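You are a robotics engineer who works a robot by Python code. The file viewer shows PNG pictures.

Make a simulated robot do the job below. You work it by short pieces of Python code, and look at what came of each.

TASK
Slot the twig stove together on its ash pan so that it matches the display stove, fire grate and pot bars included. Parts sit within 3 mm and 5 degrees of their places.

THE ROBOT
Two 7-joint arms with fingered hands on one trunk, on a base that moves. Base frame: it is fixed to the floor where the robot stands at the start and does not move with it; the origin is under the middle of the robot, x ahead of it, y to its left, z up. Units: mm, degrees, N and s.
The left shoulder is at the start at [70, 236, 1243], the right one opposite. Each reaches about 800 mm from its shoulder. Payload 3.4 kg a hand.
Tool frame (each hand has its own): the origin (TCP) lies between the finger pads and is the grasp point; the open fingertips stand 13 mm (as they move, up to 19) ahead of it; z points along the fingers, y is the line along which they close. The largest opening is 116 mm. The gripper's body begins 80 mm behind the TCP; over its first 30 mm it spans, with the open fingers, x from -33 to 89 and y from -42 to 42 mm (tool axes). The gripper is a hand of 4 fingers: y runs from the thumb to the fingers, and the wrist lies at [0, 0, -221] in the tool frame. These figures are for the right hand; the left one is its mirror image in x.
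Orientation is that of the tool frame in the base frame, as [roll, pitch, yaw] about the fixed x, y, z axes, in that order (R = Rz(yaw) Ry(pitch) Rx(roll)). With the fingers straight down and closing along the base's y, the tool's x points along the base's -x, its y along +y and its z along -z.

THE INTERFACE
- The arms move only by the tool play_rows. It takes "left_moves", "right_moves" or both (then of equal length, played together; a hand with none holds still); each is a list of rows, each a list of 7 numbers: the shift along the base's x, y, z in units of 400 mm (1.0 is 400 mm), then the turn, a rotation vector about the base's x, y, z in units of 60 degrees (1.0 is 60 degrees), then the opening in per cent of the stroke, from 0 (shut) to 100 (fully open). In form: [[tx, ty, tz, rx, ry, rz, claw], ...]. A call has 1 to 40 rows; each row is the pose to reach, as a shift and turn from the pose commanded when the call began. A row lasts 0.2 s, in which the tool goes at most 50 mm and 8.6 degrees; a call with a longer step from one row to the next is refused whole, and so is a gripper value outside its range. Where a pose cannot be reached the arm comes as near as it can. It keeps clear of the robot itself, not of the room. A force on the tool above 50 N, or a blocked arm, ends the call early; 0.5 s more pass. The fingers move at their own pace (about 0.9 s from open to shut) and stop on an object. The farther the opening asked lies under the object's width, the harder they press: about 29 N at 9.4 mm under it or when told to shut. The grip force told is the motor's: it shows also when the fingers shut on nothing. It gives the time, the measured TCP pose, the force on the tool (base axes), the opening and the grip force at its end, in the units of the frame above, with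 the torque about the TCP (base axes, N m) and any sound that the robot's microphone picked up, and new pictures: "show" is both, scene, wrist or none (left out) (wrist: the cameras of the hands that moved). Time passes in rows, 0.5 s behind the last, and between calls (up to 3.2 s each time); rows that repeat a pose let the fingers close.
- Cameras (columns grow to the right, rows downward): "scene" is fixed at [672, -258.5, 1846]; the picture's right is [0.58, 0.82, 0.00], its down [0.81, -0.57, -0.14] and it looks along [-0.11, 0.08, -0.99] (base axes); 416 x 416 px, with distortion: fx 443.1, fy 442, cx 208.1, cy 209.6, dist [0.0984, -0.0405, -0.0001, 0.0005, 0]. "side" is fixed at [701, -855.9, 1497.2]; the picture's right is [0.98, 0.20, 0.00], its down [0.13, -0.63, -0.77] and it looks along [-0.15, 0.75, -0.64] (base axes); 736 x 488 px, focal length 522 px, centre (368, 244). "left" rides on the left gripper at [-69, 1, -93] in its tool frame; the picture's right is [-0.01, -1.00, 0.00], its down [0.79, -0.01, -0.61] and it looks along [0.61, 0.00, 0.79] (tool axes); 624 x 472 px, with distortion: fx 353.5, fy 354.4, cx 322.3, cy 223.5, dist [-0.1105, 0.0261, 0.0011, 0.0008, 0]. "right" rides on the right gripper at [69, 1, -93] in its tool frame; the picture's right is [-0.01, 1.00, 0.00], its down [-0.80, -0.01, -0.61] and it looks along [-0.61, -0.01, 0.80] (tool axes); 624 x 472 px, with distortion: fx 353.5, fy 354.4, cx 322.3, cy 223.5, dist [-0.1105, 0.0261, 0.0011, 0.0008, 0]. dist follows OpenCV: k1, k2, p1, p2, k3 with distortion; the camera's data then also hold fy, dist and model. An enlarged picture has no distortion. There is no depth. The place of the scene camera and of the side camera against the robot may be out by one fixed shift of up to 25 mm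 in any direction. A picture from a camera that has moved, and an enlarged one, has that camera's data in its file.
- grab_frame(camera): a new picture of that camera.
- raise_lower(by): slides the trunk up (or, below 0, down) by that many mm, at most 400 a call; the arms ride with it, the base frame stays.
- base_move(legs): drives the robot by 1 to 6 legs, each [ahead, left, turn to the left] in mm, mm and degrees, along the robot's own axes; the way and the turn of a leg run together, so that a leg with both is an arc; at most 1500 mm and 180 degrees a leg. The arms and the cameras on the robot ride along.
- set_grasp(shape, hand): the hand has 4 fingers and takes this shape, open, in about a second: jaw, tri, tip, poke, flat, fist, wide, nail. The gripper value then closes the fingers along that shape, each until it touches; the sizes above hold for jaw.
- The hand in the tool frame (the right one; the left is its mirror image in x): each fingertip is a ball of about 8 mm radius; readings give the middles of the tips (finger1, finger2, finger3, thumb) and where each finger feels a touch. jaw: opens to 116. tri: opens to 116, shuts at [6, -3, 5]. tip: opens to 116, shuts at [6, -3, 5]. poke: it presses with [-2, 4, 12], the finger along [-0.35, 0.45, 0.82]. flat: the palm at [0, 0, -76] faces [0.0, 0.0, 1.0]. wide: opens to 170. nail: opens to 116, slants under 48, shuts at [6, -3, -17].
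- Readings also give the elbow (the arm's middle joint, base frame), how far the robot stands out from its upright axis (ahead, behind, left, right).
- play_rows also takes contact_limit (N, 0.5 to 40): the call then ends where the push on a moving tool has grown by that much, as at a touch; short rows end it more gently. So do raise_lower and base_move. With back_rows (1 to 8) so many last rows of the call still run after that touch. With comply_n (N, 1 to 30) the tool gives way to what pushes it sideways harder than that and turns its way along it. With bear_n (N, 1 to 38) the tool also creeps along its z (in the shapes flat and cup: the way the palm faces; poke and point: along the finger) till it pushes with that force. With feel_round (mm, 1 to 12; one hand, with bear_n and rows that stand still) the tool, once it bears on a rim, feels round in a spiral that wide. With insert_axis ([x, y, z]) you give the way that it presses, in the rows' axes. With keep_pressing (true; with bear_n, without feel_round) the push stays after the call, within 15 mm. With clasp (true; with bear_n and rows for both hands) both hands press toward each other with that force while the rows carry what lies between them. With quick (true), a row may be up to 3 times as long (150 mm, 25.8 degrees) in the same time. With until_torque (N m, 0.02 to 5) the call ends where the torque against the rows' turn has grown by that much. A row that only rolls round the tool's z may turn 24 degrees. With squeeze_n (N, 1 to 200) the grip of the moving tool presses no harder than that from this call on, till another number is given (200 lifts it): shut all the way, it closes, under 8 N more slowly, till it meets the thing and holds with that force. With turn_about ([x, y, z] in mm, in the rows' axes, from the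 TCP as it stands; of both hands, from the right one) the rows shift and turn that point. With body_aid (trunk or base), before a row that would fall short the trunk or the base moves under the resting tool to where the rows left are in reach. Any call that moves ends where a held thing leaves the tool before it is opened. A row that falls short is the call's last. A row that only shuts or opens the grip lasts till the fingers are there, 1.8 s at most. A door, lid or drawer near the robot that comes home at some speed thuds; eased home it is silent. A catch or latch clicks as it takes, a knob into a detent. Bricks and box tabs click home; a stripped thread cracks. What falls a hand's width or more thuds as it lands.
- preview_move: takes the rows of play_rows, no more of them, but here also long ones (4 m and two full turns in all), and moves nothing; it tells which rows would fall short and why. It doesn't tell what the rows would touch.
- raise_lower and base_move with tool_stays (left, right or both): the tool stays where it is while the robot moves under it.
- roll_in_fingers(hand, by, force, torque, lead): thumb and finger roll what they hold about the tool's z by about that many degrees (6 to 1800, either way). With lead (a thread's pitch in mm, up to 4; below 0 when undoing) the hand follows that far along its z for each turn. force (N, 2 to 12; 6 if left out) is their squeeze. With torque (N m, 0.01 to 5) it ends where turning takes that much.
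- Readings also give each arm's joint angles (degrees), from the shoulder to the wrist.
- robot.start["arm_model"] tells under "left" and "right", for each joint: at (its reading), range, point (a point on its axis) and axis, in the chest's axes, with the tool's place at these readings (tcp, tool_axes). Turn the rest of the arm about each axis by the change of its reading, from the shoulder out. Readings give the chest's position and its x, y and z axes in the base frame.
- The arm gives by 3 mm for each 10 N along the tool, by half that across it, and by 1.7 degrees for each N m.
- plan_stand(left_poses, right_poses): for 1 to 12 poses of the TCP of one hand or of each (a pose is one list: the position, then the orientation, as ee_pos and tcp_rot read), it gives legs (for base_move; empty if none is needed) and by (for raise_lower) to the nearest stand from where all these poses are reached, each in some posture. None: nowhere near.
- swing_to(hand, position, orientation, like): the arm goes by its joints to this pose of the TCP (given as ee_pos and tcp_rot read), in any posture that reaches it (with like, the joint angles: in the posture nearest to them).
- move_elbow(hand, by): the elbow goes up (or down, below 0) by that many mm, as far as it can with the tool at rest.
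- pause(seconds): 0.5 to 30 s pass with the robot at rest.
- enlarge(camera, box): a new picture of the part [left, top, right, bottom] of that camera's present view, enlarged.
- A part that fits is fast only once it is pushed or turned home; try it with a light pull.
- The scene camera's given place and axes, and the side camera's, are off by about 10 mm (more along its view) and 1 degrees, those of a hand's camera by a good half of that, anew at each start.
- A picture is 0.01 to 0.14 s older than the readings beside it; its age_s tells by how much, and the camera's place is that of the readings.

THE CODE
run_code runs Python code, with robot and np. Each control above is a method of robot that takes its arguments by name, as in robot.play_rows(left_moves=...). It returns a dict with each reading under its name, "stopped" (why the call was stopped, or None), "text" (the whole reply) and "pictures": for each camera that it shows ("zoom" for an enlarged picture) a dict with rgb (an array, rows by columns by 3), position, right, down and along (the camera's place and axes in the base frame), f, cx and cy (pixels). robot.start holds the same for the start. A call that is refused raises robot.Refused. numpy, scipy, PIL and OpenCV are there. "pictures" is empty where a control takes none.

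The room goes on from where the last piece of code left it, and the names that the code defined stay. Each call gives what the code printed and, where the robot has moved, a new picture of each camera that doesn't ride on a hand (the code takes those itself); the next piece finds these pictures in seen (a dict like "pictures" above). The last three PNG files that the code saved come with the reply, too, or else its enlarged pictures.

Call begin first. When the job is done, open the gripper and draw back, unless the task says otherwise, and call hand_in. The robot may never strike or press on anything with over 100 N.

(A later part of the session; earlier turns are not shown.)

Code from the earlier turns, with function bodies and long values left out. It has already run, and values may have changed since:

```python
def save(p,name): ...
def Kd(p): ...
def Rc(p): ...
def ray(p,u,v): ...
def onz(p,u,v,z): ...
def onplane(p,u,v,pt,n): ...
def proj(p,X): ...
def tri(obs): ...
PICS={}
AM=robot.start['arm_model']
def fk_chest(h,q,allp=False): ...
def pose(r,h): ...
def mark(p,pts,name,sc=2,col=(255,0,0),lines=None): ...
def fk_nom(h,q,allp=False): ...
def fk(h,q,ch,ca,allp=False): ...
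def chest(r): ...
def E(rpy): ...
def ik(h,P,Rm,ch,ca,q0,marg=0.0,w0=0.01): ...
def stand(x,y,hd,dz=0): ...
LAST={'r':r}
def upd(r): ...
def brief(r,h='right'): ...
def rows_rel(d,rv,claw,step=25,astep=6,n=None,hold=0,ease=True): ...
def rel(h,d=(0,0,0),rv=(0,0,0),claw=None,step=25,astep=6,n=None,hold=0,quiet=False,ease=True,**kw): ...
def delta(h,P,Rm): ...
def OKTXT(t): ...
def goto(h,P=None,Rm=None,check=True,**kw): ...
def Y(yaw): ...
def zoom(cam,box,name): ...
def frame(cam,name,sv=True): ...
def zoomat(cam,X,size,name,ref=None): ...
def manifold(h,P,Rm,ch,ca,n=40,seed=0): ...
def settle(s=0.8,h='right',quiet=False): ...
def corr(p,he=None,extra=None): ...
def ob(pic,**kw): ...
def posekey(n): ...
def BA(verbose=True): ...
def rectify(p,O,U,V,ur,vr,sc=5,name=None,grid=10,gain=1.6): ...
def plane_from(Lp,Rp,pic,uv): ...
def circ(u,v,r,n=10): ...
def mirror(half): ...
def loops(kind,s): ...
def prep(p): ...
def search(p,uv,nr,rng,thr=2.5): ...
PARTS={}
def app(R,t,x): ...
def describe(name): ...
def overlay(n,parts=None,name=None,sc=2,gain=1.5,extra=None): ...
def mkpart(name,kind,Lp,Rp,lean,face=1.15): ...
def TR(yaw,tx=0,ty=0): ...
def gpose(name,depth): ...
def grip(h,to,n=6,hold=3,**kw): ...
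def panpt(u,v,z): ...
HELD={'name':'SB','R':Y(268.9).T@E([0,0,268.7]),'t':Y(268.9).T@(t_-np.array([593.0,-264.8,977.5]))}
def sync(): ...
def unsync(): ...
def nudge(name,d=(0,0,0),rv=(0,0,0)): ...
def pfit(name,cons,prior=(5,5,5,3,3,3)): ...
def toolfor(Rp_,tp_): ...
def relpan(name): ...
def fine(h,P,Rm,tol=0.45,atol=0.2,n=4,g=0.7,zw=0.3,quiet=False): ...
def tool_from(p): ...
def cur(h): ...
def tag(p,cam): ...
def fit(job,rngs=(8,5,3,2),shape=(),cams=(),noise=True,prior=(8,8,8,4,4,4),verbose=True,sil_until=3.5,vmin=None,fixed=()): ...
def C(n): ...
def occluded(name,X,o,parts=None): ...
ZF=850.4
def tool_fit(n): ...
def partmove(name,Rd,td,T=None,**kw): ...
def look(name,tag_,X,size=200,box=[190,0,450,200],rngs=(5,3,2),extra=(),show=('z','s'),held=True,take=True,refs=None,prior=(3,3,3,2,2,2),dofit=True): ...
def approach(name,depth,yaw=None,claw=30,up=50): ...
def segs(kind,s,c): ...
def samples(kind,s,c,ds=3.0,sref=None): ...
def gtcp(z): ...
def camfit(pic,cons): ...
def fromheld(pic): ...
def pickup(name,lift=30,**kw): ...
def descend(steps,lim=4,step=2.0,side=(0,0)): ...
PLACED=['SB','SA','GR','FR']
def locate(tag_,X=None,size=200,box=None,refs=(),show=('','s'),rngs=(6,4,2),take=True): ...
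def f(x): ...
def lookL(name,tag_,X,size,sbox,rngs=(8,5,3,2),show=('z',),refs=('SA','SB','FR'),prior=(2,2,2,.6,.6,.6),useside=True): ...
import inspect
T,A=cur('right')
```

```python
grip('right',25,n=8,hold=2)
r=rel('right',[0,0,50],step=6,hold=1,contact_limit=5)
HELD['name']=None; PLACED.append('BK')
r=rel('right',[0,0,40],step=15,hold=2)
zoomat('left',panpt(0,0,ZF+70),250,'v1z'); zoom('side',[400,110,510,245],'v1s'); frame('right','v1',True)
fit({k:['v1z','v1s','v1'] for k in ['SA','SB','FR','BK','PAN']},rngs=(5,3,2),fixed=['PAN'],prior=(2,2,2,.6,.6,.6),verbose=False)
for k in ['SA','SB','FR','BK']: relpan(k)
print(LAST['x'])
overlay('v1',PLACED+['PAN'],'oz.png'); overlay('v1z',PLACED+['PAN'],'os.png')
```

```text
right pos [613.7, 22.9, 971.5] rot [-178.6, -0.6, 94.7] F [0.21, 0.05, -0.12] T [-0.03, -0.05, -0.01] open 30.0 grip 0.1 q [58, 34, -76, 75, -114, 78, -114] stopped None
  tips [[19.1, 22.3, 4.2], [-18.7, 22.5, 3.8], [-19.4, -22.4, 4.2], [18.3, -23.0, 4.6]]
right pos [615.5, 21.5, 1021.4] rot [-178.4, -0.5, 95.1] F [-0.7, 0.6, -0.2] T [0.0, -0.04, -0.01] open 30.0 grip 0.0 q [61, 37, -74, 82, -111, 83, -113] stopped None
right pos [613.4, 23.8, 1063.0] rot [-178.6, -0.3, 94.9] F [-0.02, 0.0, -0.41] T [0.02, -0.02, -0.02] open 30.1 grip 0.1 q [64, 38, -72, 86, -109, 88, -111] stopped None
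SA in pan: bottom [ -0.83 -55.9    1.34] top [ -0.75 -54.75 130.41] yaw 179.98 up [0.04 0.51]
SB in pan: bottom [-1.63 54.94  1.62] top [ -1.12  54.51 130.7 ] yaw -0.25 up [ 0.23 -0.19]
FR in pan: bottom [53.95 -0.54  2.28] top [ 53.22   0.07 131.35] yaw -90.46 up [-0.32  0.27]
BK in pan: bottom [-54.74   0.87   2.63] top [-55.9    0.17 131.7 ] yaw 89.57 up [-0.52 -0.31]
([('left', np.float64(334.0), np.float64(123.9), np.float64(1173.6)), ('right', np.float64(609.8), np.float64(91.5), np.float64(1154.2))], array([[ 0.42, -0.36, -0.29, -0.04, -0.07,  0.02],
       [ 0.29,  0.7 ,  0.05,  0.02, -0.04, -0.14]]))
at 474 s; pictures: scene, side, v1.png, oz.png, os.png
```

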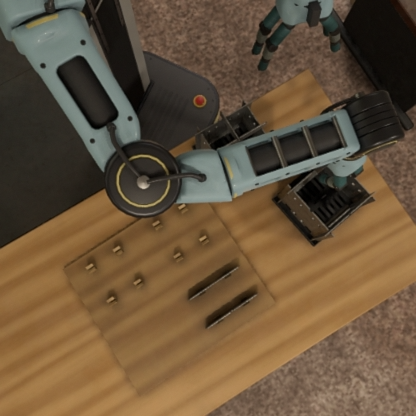

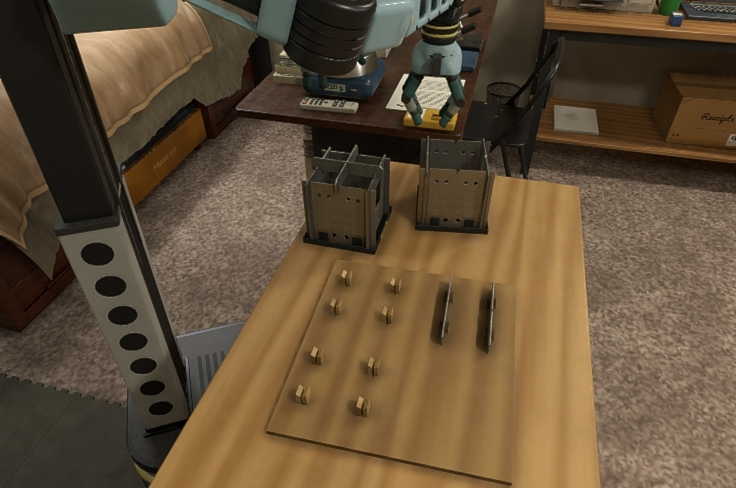

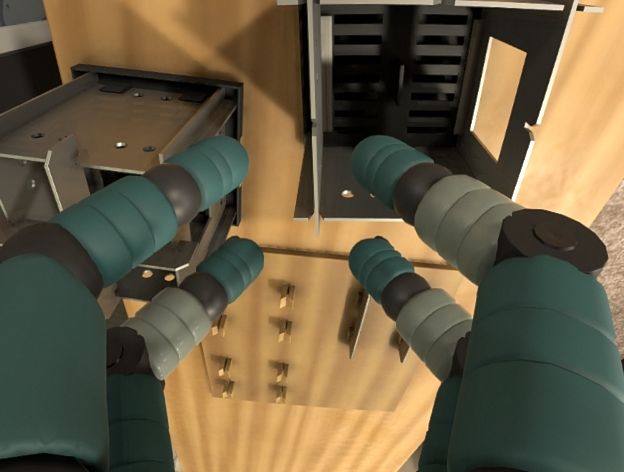

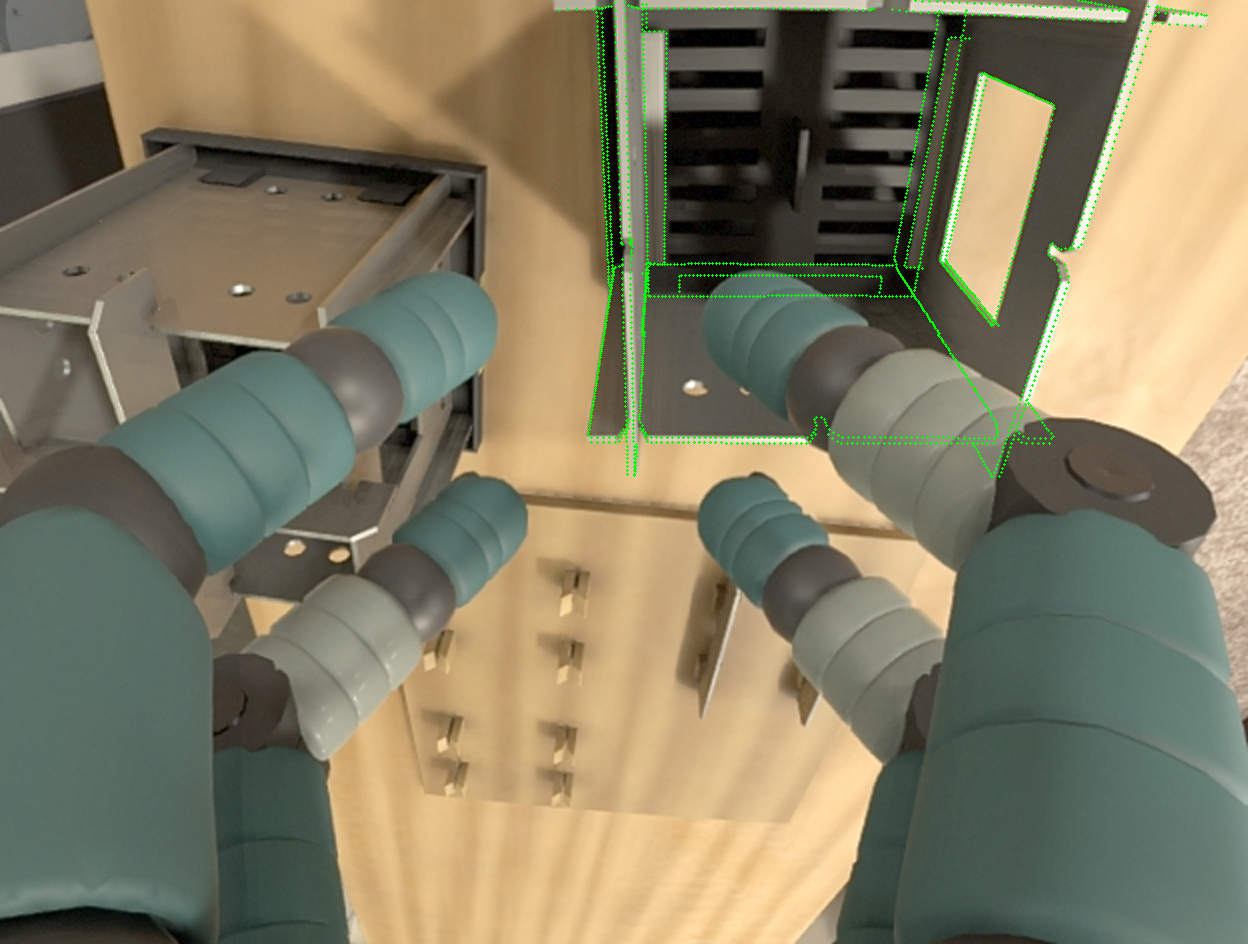

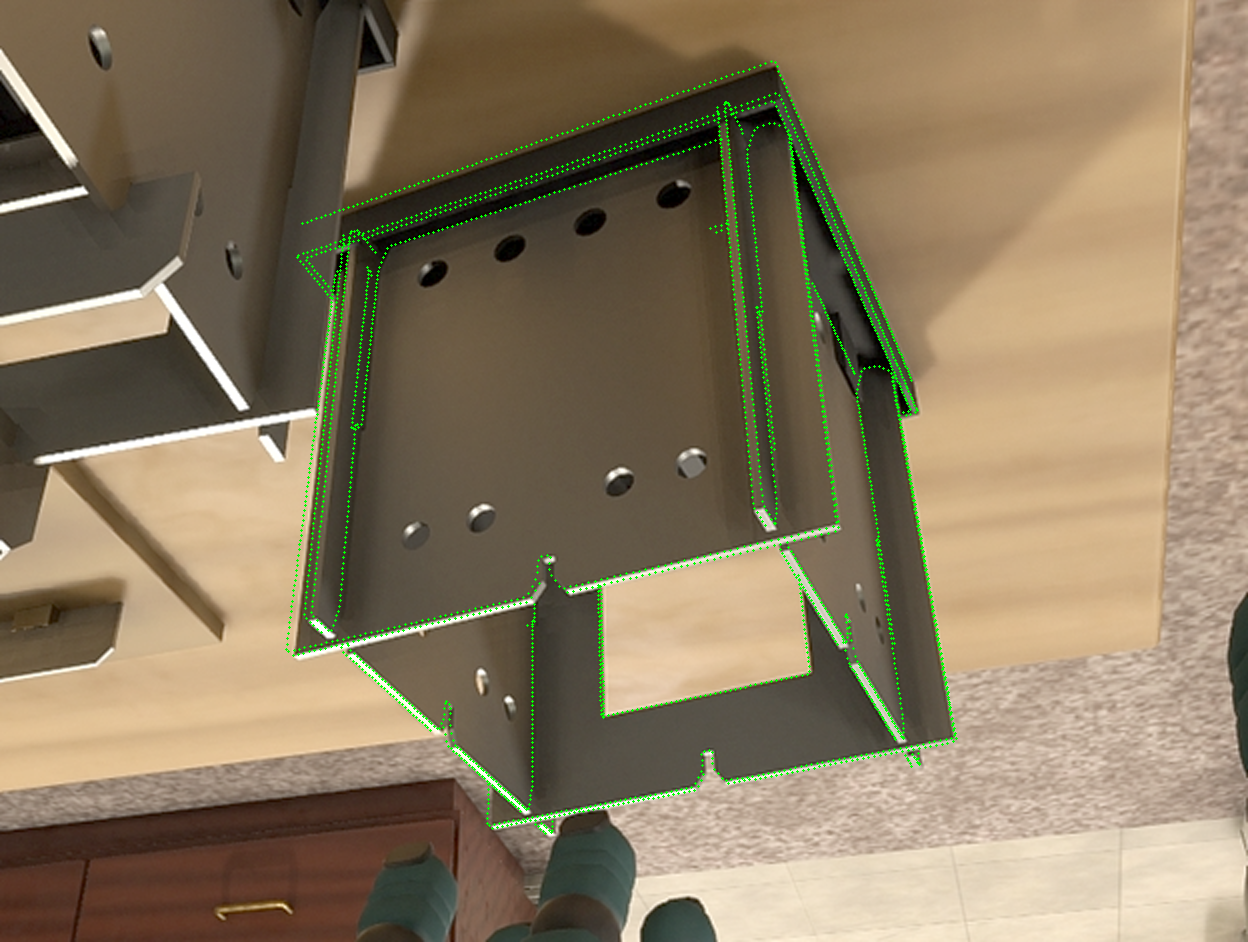

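```python
r=LAST['r']; ch,ca=chest(r); q0=np.array(r['right_joint angles'])
print(np.array(AM['right']['range']))
for dz in (0,-60,-110,-150):
    print('dz',dz)
    for nm,P,yaws in [('BL',[752.9,-268.1,875],(88.6,268.6)),('BU',[683.1,-266.4,875],(88.6,268.6)),('stove',panpt(0,0,ZF+138),(95.5,5.5,275.5,185.5))]:
        for yw in yaws:
            qq=q0.copy(); qq[6]={88.6:-130,95.5:-110,5.5:-20,275.5:70,268.6:50,185.5:160}[yw]
            q,e=ik('right',np.array(P,float),Y(yw),ch+[0,0,dz],ca,qq,marg=3)
            print('  ',nm,yw,q.round(0),round(e,1))
```

```text
[[ -66.  170.]
 [ -23.  147.]
 [-147.  147.]
 [   2.  144.]
 [-164.  164.]
 [-115.  115.]
 [-172.  172.]]
dz 0
   BL 88.6 [  51.   39.  -75.   22.  -90.   57. -169.] 4.9
   BL 268.6 [ 52.  33. -64.  12. -98.  59.   4.] 2.7
   BU 88.6 [  40.   58.  -72.   62. -100.   55. -147.] 0.0
   BU 268.6 [  40.   58.  -72.   62. -100.   55.   33.] 0.0
   stove 95.5 [  62.   29.  -75.   62. -112.   78. -124.] 0.0
   stove 5.5 [  62.   29.  -75.   62. -112.   78.  -34.] 0.0
   stove 275.5 [  62.   29.  -75.   62. -112.   78.   56.] 0.0
   stove 185.5 [  62.   29.  -75.   62. -112.   78.  146.] 0.0
dz -60
   BL 88.6 [  50.   52.  -67.   45. -100.   66. -159.] 0.0
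   BL 268.6 [ 50.  52. -67.  45. -99.  66.  21.] 0.0
   BU 88.6 [  45.   68.  -74.   75.  -99.   60. -142.] 0.0
   BU 268.6 [ 45.  68. -74.  75. -99.  60.  39.] 0.0
   stove 95.5 [  67.   33.  -73.   70. -110.   85. -121.] 0.0
   stove 5.5 [  67.   33.  -73.   70. -110.   85.  -31.] 0.0
   stove 275.5 [  67.   33.  -73.   70. -110.   85.   59.] 0.0
   stove 185.5 [  67.   33.  -73.   70. -110.   85.  149.] 0.0
dz -110
   BL 88.6 [  53.   59.  -67.   57.  -99.   71. -154.] 0.0
   BL 268.6 [ 53.  59. -67.  57. -99.  71.  26.] 0.0
   BU 88.6 [  50.   74.  -74.   83.  -98.   65. -139.] 0.0
   BU 268.6 [ 50.  74. -74.  83. -98.  65.  41.] 0.0
   stove 95.5 [  71.   35.  -71.   74. -108.   91. -119.] 0.0
   stove 5.5 [  71.   35.  -71.   74. -108.   91.  -29.] 0.0
   stove 275.5 [  71.   35.  -71.   74. -108.   91.   61.] 0.0
   stove 185.5 [  71.   35.  -71.   74. -108.   91.  151.] 0.0
dz -150
   BL 88.6 [  56.   64.  -67.   63.  -98.   75. -151.] 0.0
   BL 268.6 [ 56.  64. -67.  63. -98.  75.  29.] 0.0
   BU 88.6 [  54.   78.  -74.   88.  -96.   69. -138.] 0.0
   BU 268.6 [ 54.  78. -74.  88. -96.  69.  42.] 0.0
   stove 95.5 [  74.   35.  -70.   76. -106.   95. -119.] 0.0
   stove 5.5 [  74.   35.  -70.   76. -106.   95.  -29.] 0.0
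   stove 275.5 [  74.   35.  -70.   76. -106.   95.   61.] 0.0
   stove 185.5 [  74.   35.  -70.   76. -106.   95.  151.] 0.0
at 474 s; pictures: none, as the robot has not moved
```

```python
goto('right',[680,-120,1075],Y(5),claw=30,hold=1,step=25,astep=7)
goto('right',[735,-250,1060],Y(-91.4),claw=30,hold=2,step=25,astep=7)
r=upd(robot.raise_lower(by=-90,tool_stays='left')); print(r['stopped'],r['left_ee_pos'],r['left_tcp_rot'],r['right_ee_pos'],r['chest position'],r['left_joint angles'],r['right_joint angles'])
```

```text
right pos [681.7, -120.1, 1074.9] rot [179.7, -0.4, 5.1] F [0.3, 0.7, -0.1] T [0.02, -0.02, -0.03] open 35.8 grip 0.2 q [57, 58, -62, 88, -107, 87, -39] stopped None
right pos [735.3, -251.5, 1060.7] rot [-180.0, -0.1, -91.4] F [0.14, -0.21, -0.18] T [0.0, 0.01, 0.0] open 36.2 grip 0.1 q [49, 66, -54, 74, -104, 83, 35] stopped None
None [419.0, 92.2, 1101.9] [179.6, -15.1, -20.3] [736.8, -250.7, 972.1] [75.1, -71.3, 1309.6] [84.2, 23.2, -82.3, 116.8, -103.7, 86.4, 132.3] [48.6, 65.5, -52.4, 73.8, -104.6, 83.1, 35.0]
at 484 s; pictures: scene, side
```

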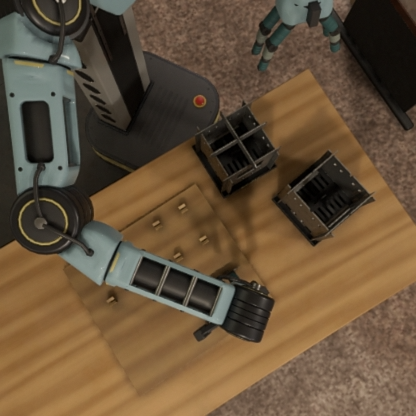

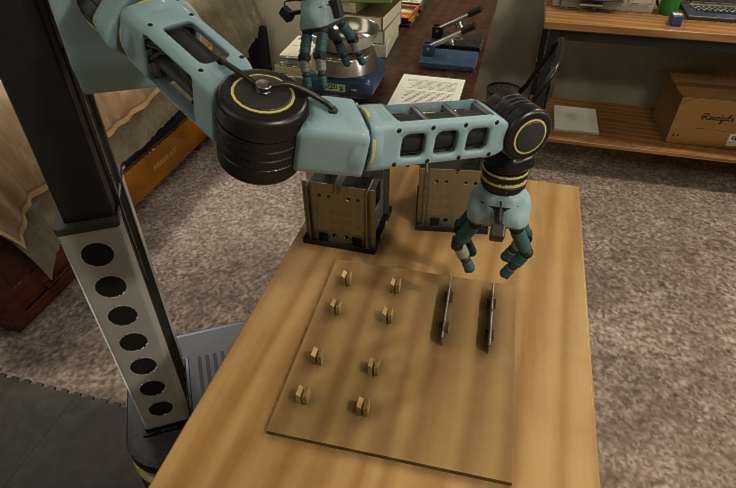

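```python
frame('right','b1',False); zoomat('right',np.array([720,-266,870.]),170,'b1z'); zoomat('side',np.array([720,-266,870.]),150,'b1s')
fit({'BL':['b1','b1z','b1s'],'BU':['b1','b1z','b1s']},rngs=(5,3,2),prior=(2,2,1,.3,.3,1))
print(LAST['x'])
overlay('b1z',['BL','BU'],'oz.png'); overlay('b1s',['BL','BU'],'os.png')
zoomat('scene',np.array([477,-63,995.]),150,'dsc')
```

```text
BL bottom [ 752.69 -268.84  857.55] top [ 752.75 -268.8   883.33] yaw -91.37 lean(to +n) 0.12 roll(u up) 0.09
     BL sd [0.13 0.71 0.73 0.27 0.14 0.06] [('b1', 108, 0.13), ('b1z', 114, 0.11), ('b1s', 150, 0.23)]
BU bottom [ 682.92 -266.75  856.68] top [ 683.11 -266.7   882.45] yaw -91.33 lean(to +n) 0.42 roll(u up) 0.12
     BU sd [0.11 0.73 0.66 0.28 0.16 0.06] [('b1', 62, 0.4), ('b1z', 66, 0.27), ('b1s', 154, 0.35)]
([('right', np.float64(733.1), np.float64(-320.5), np.float64(1062.5))], array([[ 0.97,  0.31, -0.12,  0.05, -0.16, -0.07]]))
at 484 s; pictures: oz.png, os.png, dsc.png
```

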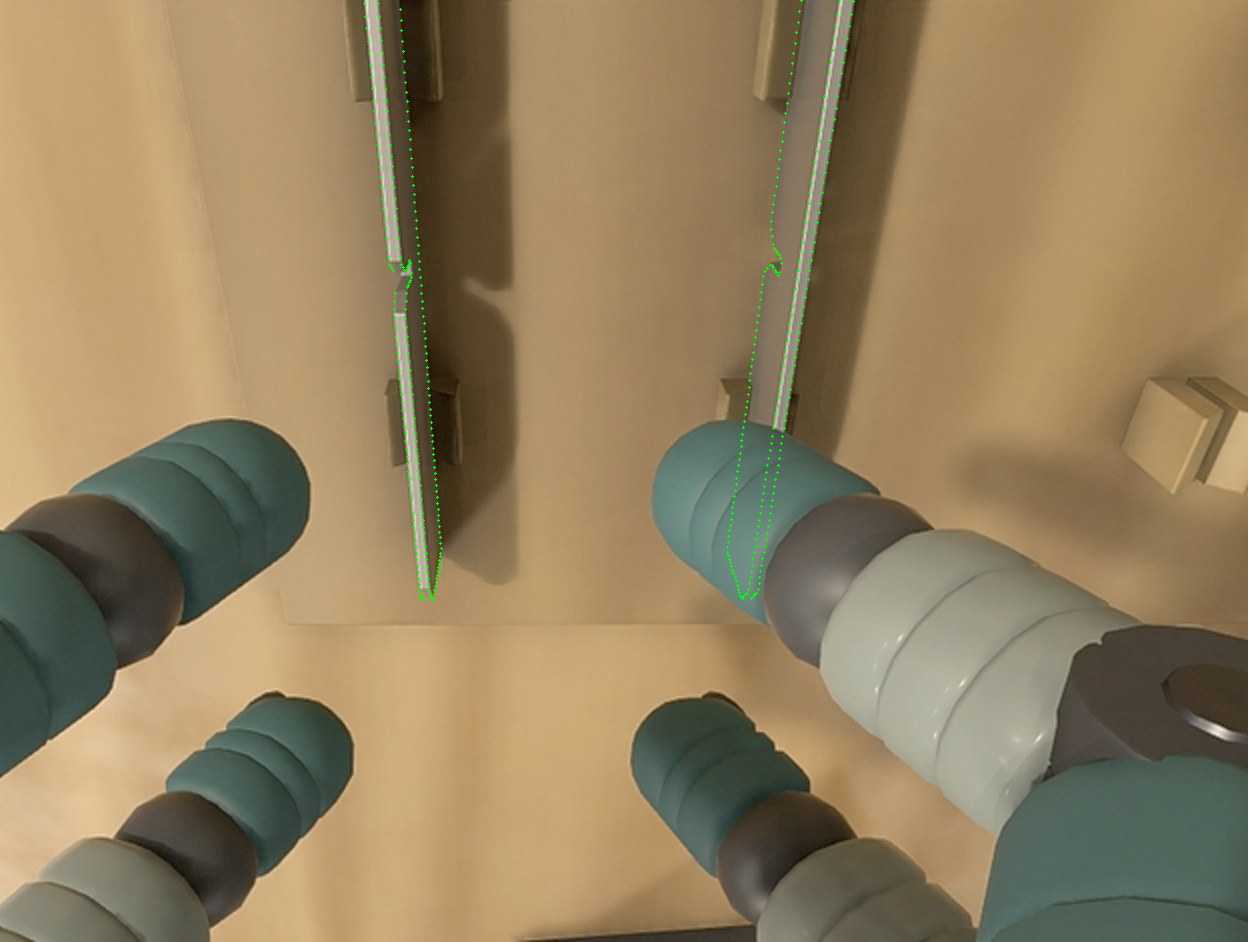

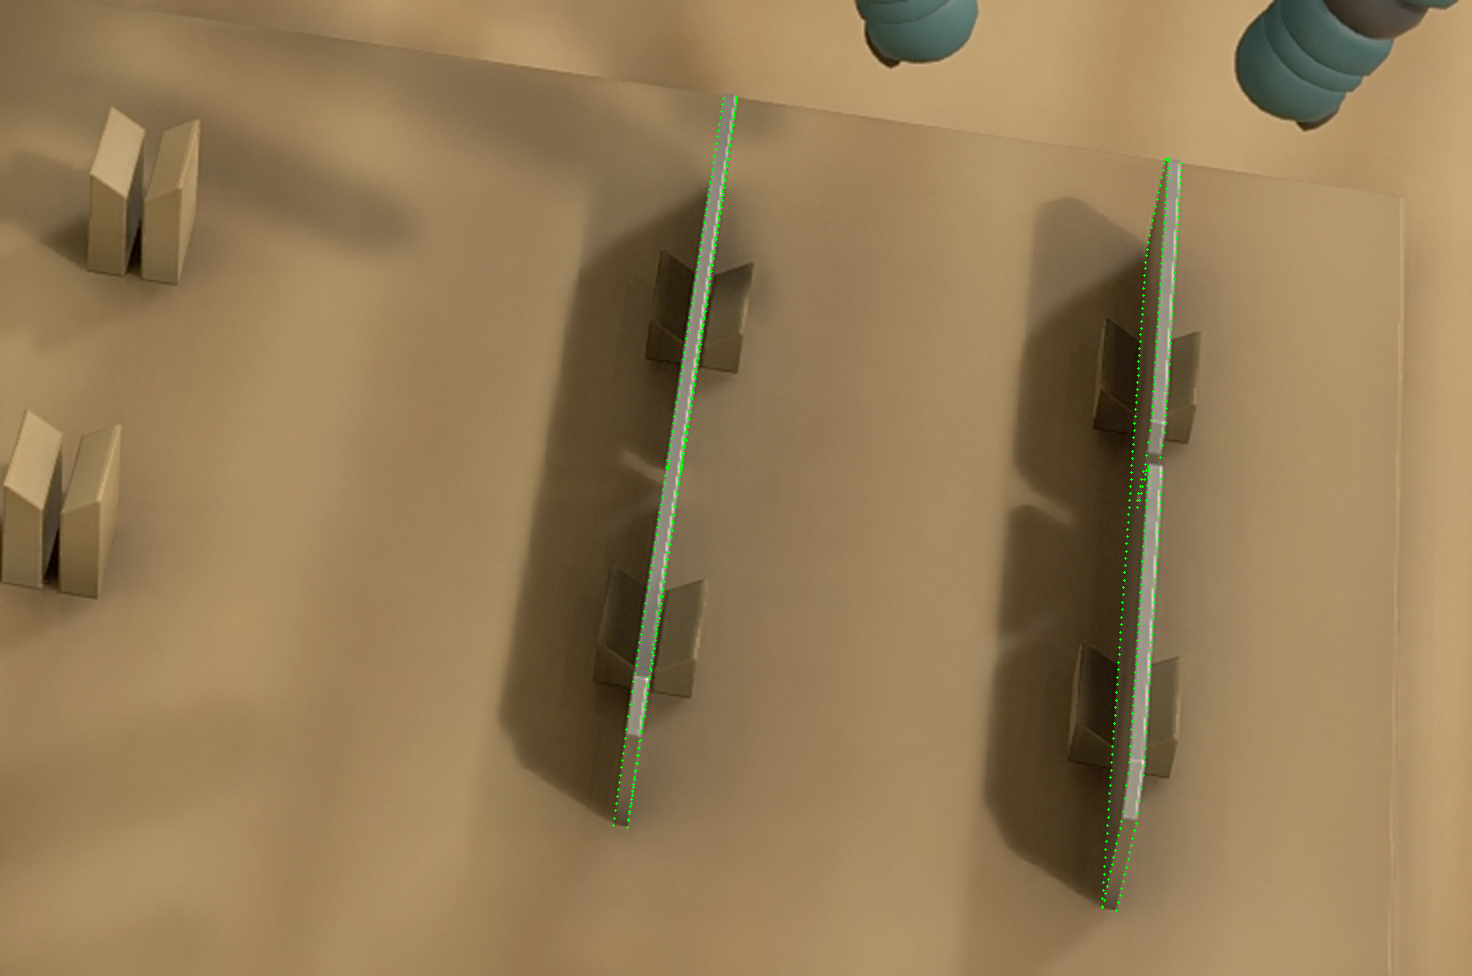

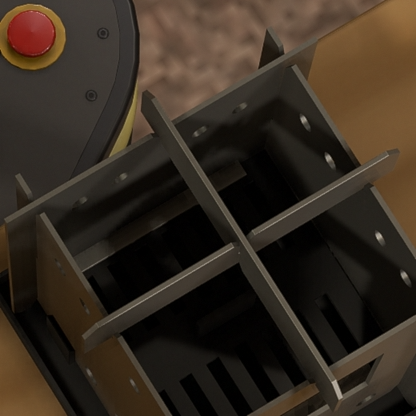

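```python
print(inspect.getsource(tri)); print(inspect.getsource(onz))
h=lambda p:((p[0]+.5)/2-.5,(p[1]+.5)/2-.5)
k,R_,t_=PARTS['BL']
for z in (865,868,871):
    print(z,[((onz(C('b1z'),h(p),z)-t_)@R_).round(1).tolist() for p in [(350,99),(441,100),(386,380),(459,380),(391,465),(462,462)]])
    print('  side',[((onz(C('b1s'),h(p),z)-t_)@R_).round(1).tolist() for p in [(1106,319),(1201,332),(1096,388),(1197,400),(1082,643),(1181,657),(1072,722),(1177,735)]])
```

```text
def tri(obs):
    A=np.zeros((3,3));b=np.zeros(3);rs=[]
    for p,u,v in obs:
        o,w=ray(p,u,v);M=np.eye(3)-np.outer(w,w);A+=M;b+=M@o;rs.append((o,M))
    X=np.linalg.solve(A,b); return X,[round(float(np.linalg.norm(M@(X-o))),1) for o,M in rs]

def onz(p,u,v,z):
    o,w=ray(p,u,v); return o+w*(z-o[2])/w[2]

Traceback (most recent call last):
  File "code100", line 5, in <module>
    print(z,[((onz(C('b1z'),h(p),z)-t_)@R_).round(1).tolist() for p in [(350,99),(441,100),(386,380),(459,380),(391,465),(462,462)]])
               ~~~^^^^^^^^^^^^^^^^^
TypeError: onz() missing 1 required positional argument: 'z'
at 484 s; pictures: none, as the robot has not moved
```

```python
hh=lambda p:((p[0]+.5)/2-.5,(p[1]+.5)/2-.5)
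for z in (865,868,871):
    print(z,[((onz(C('b1z'),*hh(p),z)-t_)@R_).round(1).tolist() for p in [(350,99),(441,100),(386,380),(459,380),(391,465),(462,462)]])
    print('  side',[((onz(C('b1s'),*hh(p),z)-t_)@R_).round(1).tolist() for p in [(1106,319),(1201,332),(1096,388),(1197,400),(1082,643),(1181,657),(1072,722),(1177,735)]])
```

```text
865 [[26.1, 7.7, 7.4], [25.9, -7.8, 7.4], [-23.2, 6.5, 7.5], [-23.2, -8.2, 7.5], [-41.8, 7.3, 7.5], [-41.2, -7.9, 7.5]]
  side [[-43.5, -7.2, 7.5], [-43.8, 7.5, 7.5], [-28.1, -7.9, 7.5], [-28.9, 7.5, 7.5], [24.5, -7.1, 7.4], [24.1, 7.2, 7.4], [40.1, -7.7, 7.4], [39.2, 7.3, 7.4]]
868 [[26.4, 7.2, 10.4], [26.2, -8.1, 10.4], [-22.0, 6.0, 10.5], [-22.1, -8.5, 10.5], [-40.4, 6.8, 10.5], [-39.8, -8.2, 10.5]]
  side [[-40.5, -7.4, 10.5], [-40.8, 7.2, 10.5], [-25.2, -8.1, 10.5], [-26.0, 7.1, 10.5], [27.3, -7.4, 10.4], [26.8, 6.9, 10.4], [42.7, -8.0, 10.4], [41.9, 7.0, 10.4]]
871 [[26.8, 6.7, 13.4], [26.6, -8.3, 13.4], [-20.9, 5.5, 13.5], [-20.9, -8.8, 13.5], [-39.0, 6.3, 13.5], [-38.3, -8.5, 13.5]]
  side [[-37.4, -7.7, 13.5], [-37.7, 6.8, 13.5], [-22.2, -8.4, 13.5], [-23.0, 6.8, 13.5], [30.0, -7.6, 13.4], [29.6, 6.6, 13.4], [45.4, -8.2, 13.4], [44.5, 6.7, 13.4]]
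at 484 s; pictures: none, as the robot has not moved
```

```python
PARTS['BL']=('barL',E([0,0,-91.38]),np.array([752.7,-268.3,857.4])); PARTS['BU']=('barU',E([0,0,-91.35]),np.array([683.0,-266.5,857.4]))
G,yw=approach('BL',3.8,claw=25,up=45)
frame('right','b2',False); zoom('right',[190,0,450,200],'b2z'); zoomat('side',np.array([753,-268,880.]),130,'b2s')
T,A=tool_from(PICS['b2']); print('T',T, 'bar in tool',A.T@(PARTS['BL'][2]-T))
overlay('b2',['BL'],'oz.png'); overlay('b2s',['BL'],'os.png')
```

```text
right pos [753.2, -269.0, 879.0] rot [179.9, -0.1, -91.4] F [0.18, 0.08, -0.02] T [-0.02, 0.0, 0.0] open 29.3 grip 0.1 q [46, 55, -54, 54, -107, 73, 25] stopped None
err [1.54 2.22 0.33] [0.06 0.16 0.14]
T [ 751.16 -270.52  879.04] bar in tool [-2.28 -1.42 21.64]
at 489 s; pictures: scene, side, b2s.png, oz.png, os.png
```

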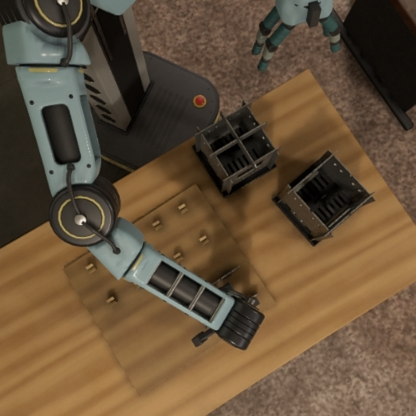

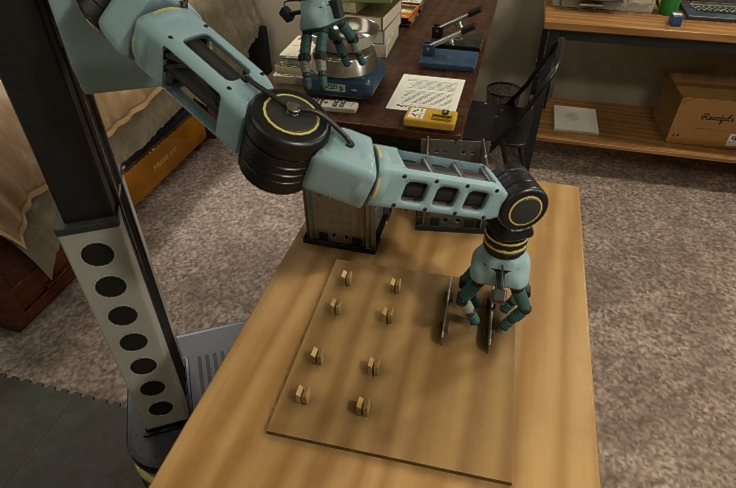

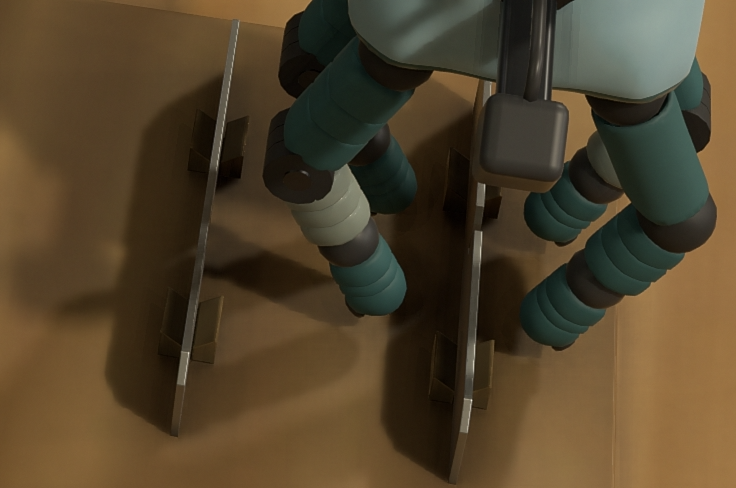

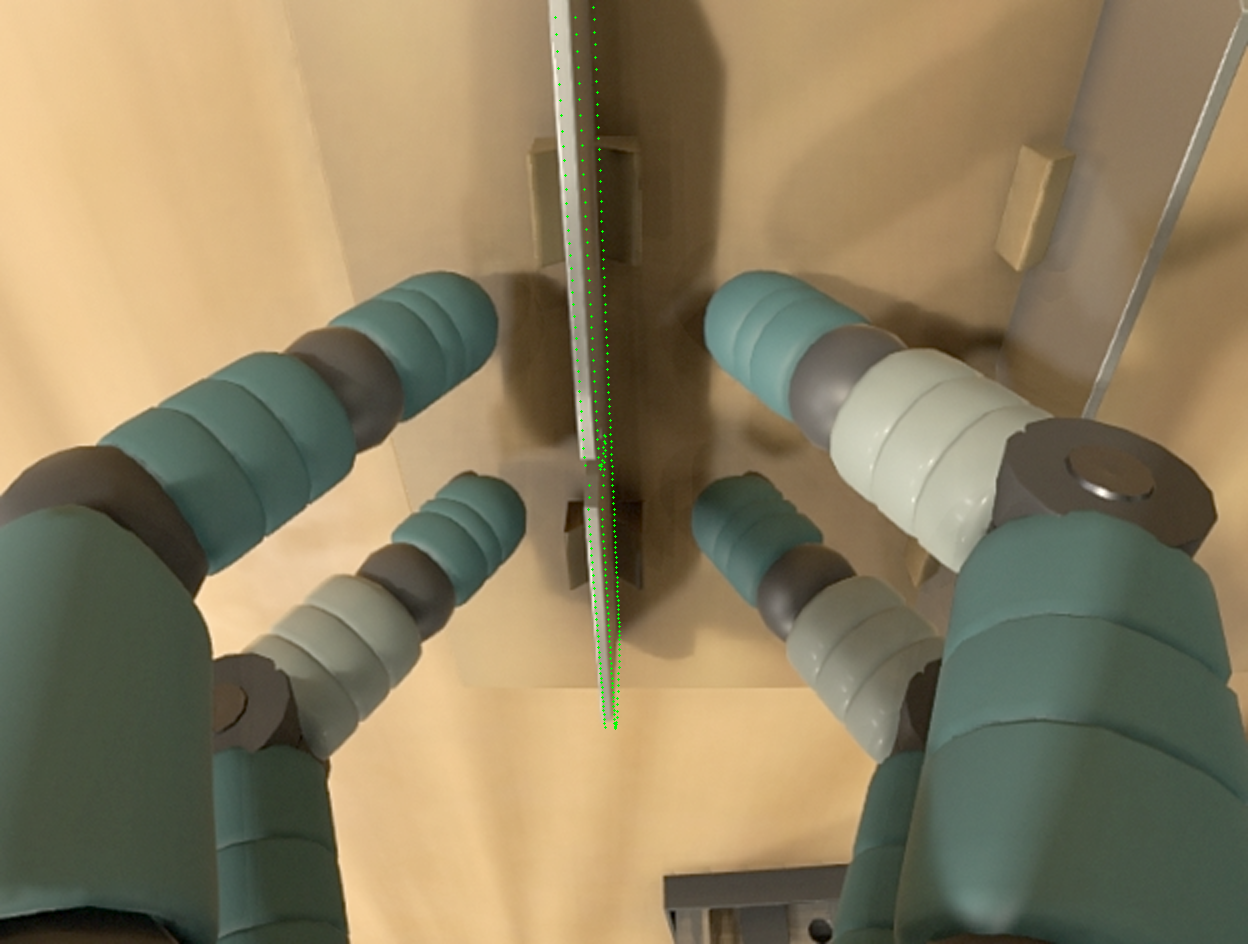

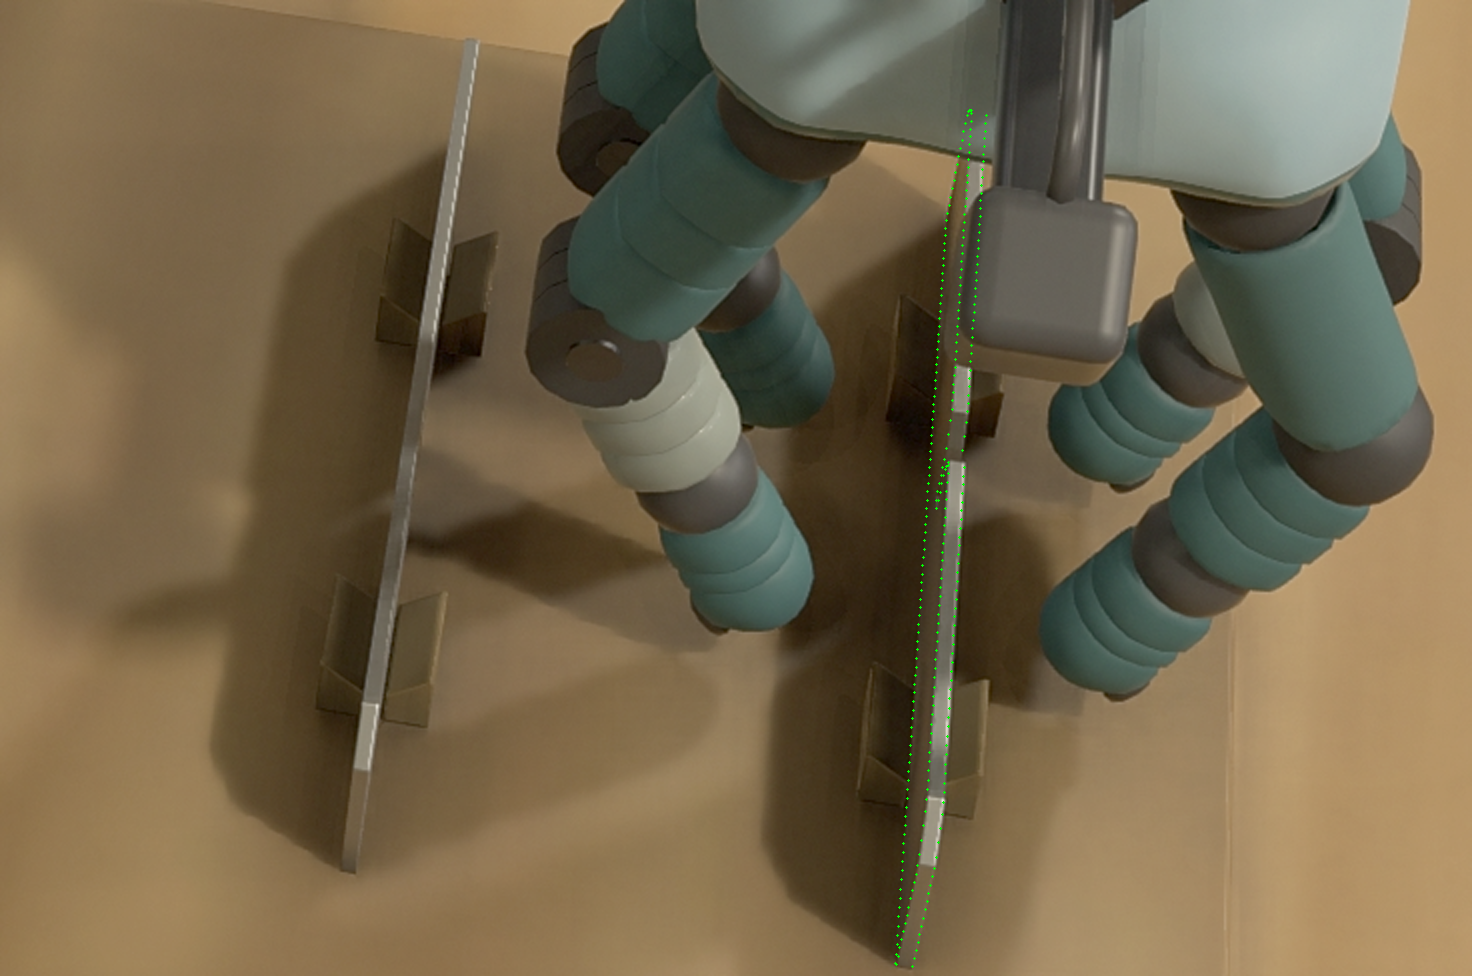

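```python
fit({'BL':['b2','b2z'],'BU':['b2']},rngs=(6,4,2),fixed=['BL','BU'],verbose=False); T,A=tool_fit('b2'); print(T, A.T@(PARTS['BL'][2]-T))
d=G-T; d[2]=0.6; print(d)
rel('right',d,n=3,hold=3)
frame('right','b3',False); zoom('right',[190,0,450,200],'b3z')
fit({'BL':['b3','b3z'],'BU':['b3']},rngs=(6,4,2),fixed=['BL','BU'],verbose=False); T,A=tool_fit('b3'); print(T, A.T@(PARTS['BL'][2]-T), tool_from(PICS['b3'])[0])
overlay('b3',['BL','BU'],'oz.png')
```

```text
[ 750.51 -270.25  879.87] [-2.   -2.1  22.48]
[2.19 1.95 0.6 ]
right pos [754.0, -266.5, 879.7] rot [179.9, -0.1, -91.5] F [0.11, -0.07, 0.25] T [0.01, 0.0, 0.02] open 29.3 grip 0.1 q [46, 54, -55, 52, -107, 73, 24] stopped None
[ 753.16 -267.3   880.22] [ 1.    0.44 22.82] [ 754.05 -267.3   879.75]
at 491 s; pictures: scene, side, b3z.png, oz.png
```

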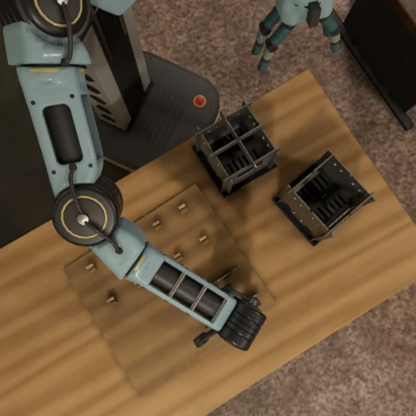

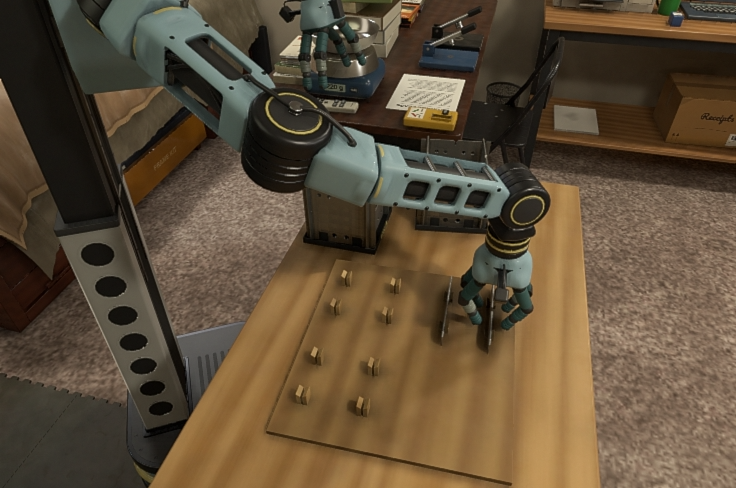

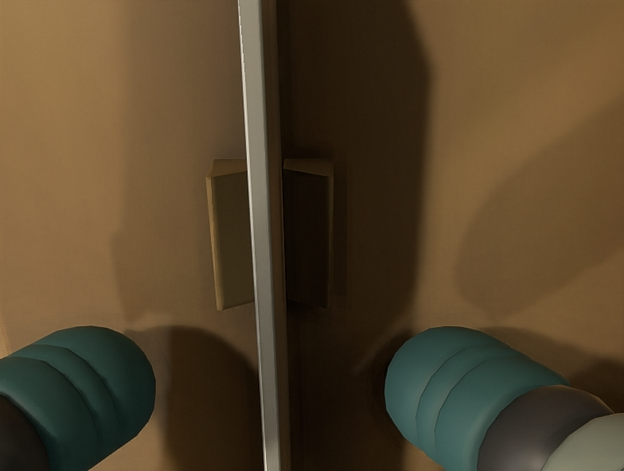

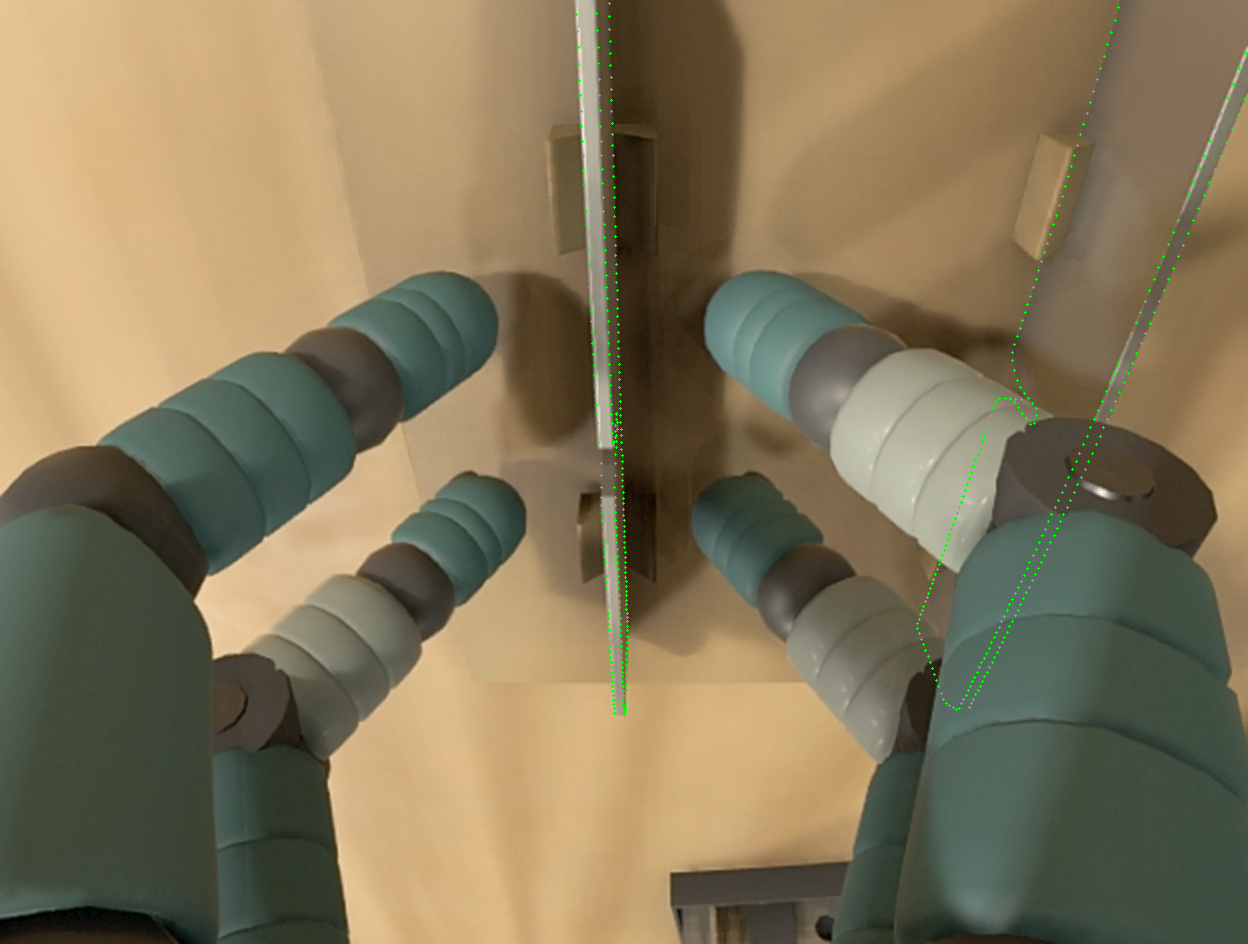

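```python
T0,A0=tool_fit('b3'); 
HELD.update(name='BL',R=A0.T@PARTS['BL'][1],t=A0.T@(PARTS['BL'][2]-T0)); print(HELD)
r=grip('right',0,n=8,hold=3); print(r['right_touch'])
r=rel('right',[0,0,30],step=4,hold=3); print(r.get('right_touch'))
frame('right','b4',False); zoom('right',[190,0,450,200],'b4z'); zoomat('side',np.array([753,-268,905.]),130,'b4s')
T,A=tool_from(PICS['b4']); PARTS['BL']=('barL',A@HELD['R'],T+A@HELD['t']+[0,0,2.5])
overlay('b4',['BL','BU'],'oz.png'); overlay('b4s',['BL','BU'],'os.png')
```

```text
{'name': 'BL', 'R': array([[ 1., -0.,  0.],
       [-0., -1., -0.],
       [ 0.,  0., -1.]]), 't': array([ 1.  ,  0.44, 22.82])}
right pos [753.6, -266.5, 879.4] rot [-180.0, -0.1, -91.7] F [-0.84, 0.05, -0.12] T [0.05, 0.03, -0.09] open 9.8 grip 29.6 q [46, 54, -55, 52, -107, 73, 24] stopped None
   > right_touch: [[19.7, 0.3, 2.2], [-19.4, -0.4, 2.7], [-18.9, -2.2, 2.2], [18.9, -1.6, 0.8]]
  tips [[19.4, 3.5, 1.0], [-18.3, 5.0, 2.4], [-18.9, -7.2, 2.0], [18.7, -6.9, 0.8]]
[[19.7, 0.3, 2.2], [-19.4, -0.4, 2.7], [-18.9, -2.2, 2.2], [18.9, -1.6, 0.8]]
right pos [754.4, -266.7, 908.9] rot [-180.0, 0.0, -91.5] F [-0.07, 0.07, -0.43] T [0.01, -0.02, 0.0] open 9.2 grip 28.7 q [47, 58, -54, 58, -106, 76, 27] stopped None
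   > right_touch: [[17.8, -1.2, 1.3], [-19.5, -0.4, 2.5], [-17.8, -2.2, 2.7], [18.8, -2.6, 1.1]]
[[17.8, -1.2, 1.3], [-19.5, -0.4, 2.5], [-17.8, -2.2, 2.7], [18.8, -2.6, 1.1]]
at 496 s; pictures: scene, side, b4s.png, oz.png, os.png
```

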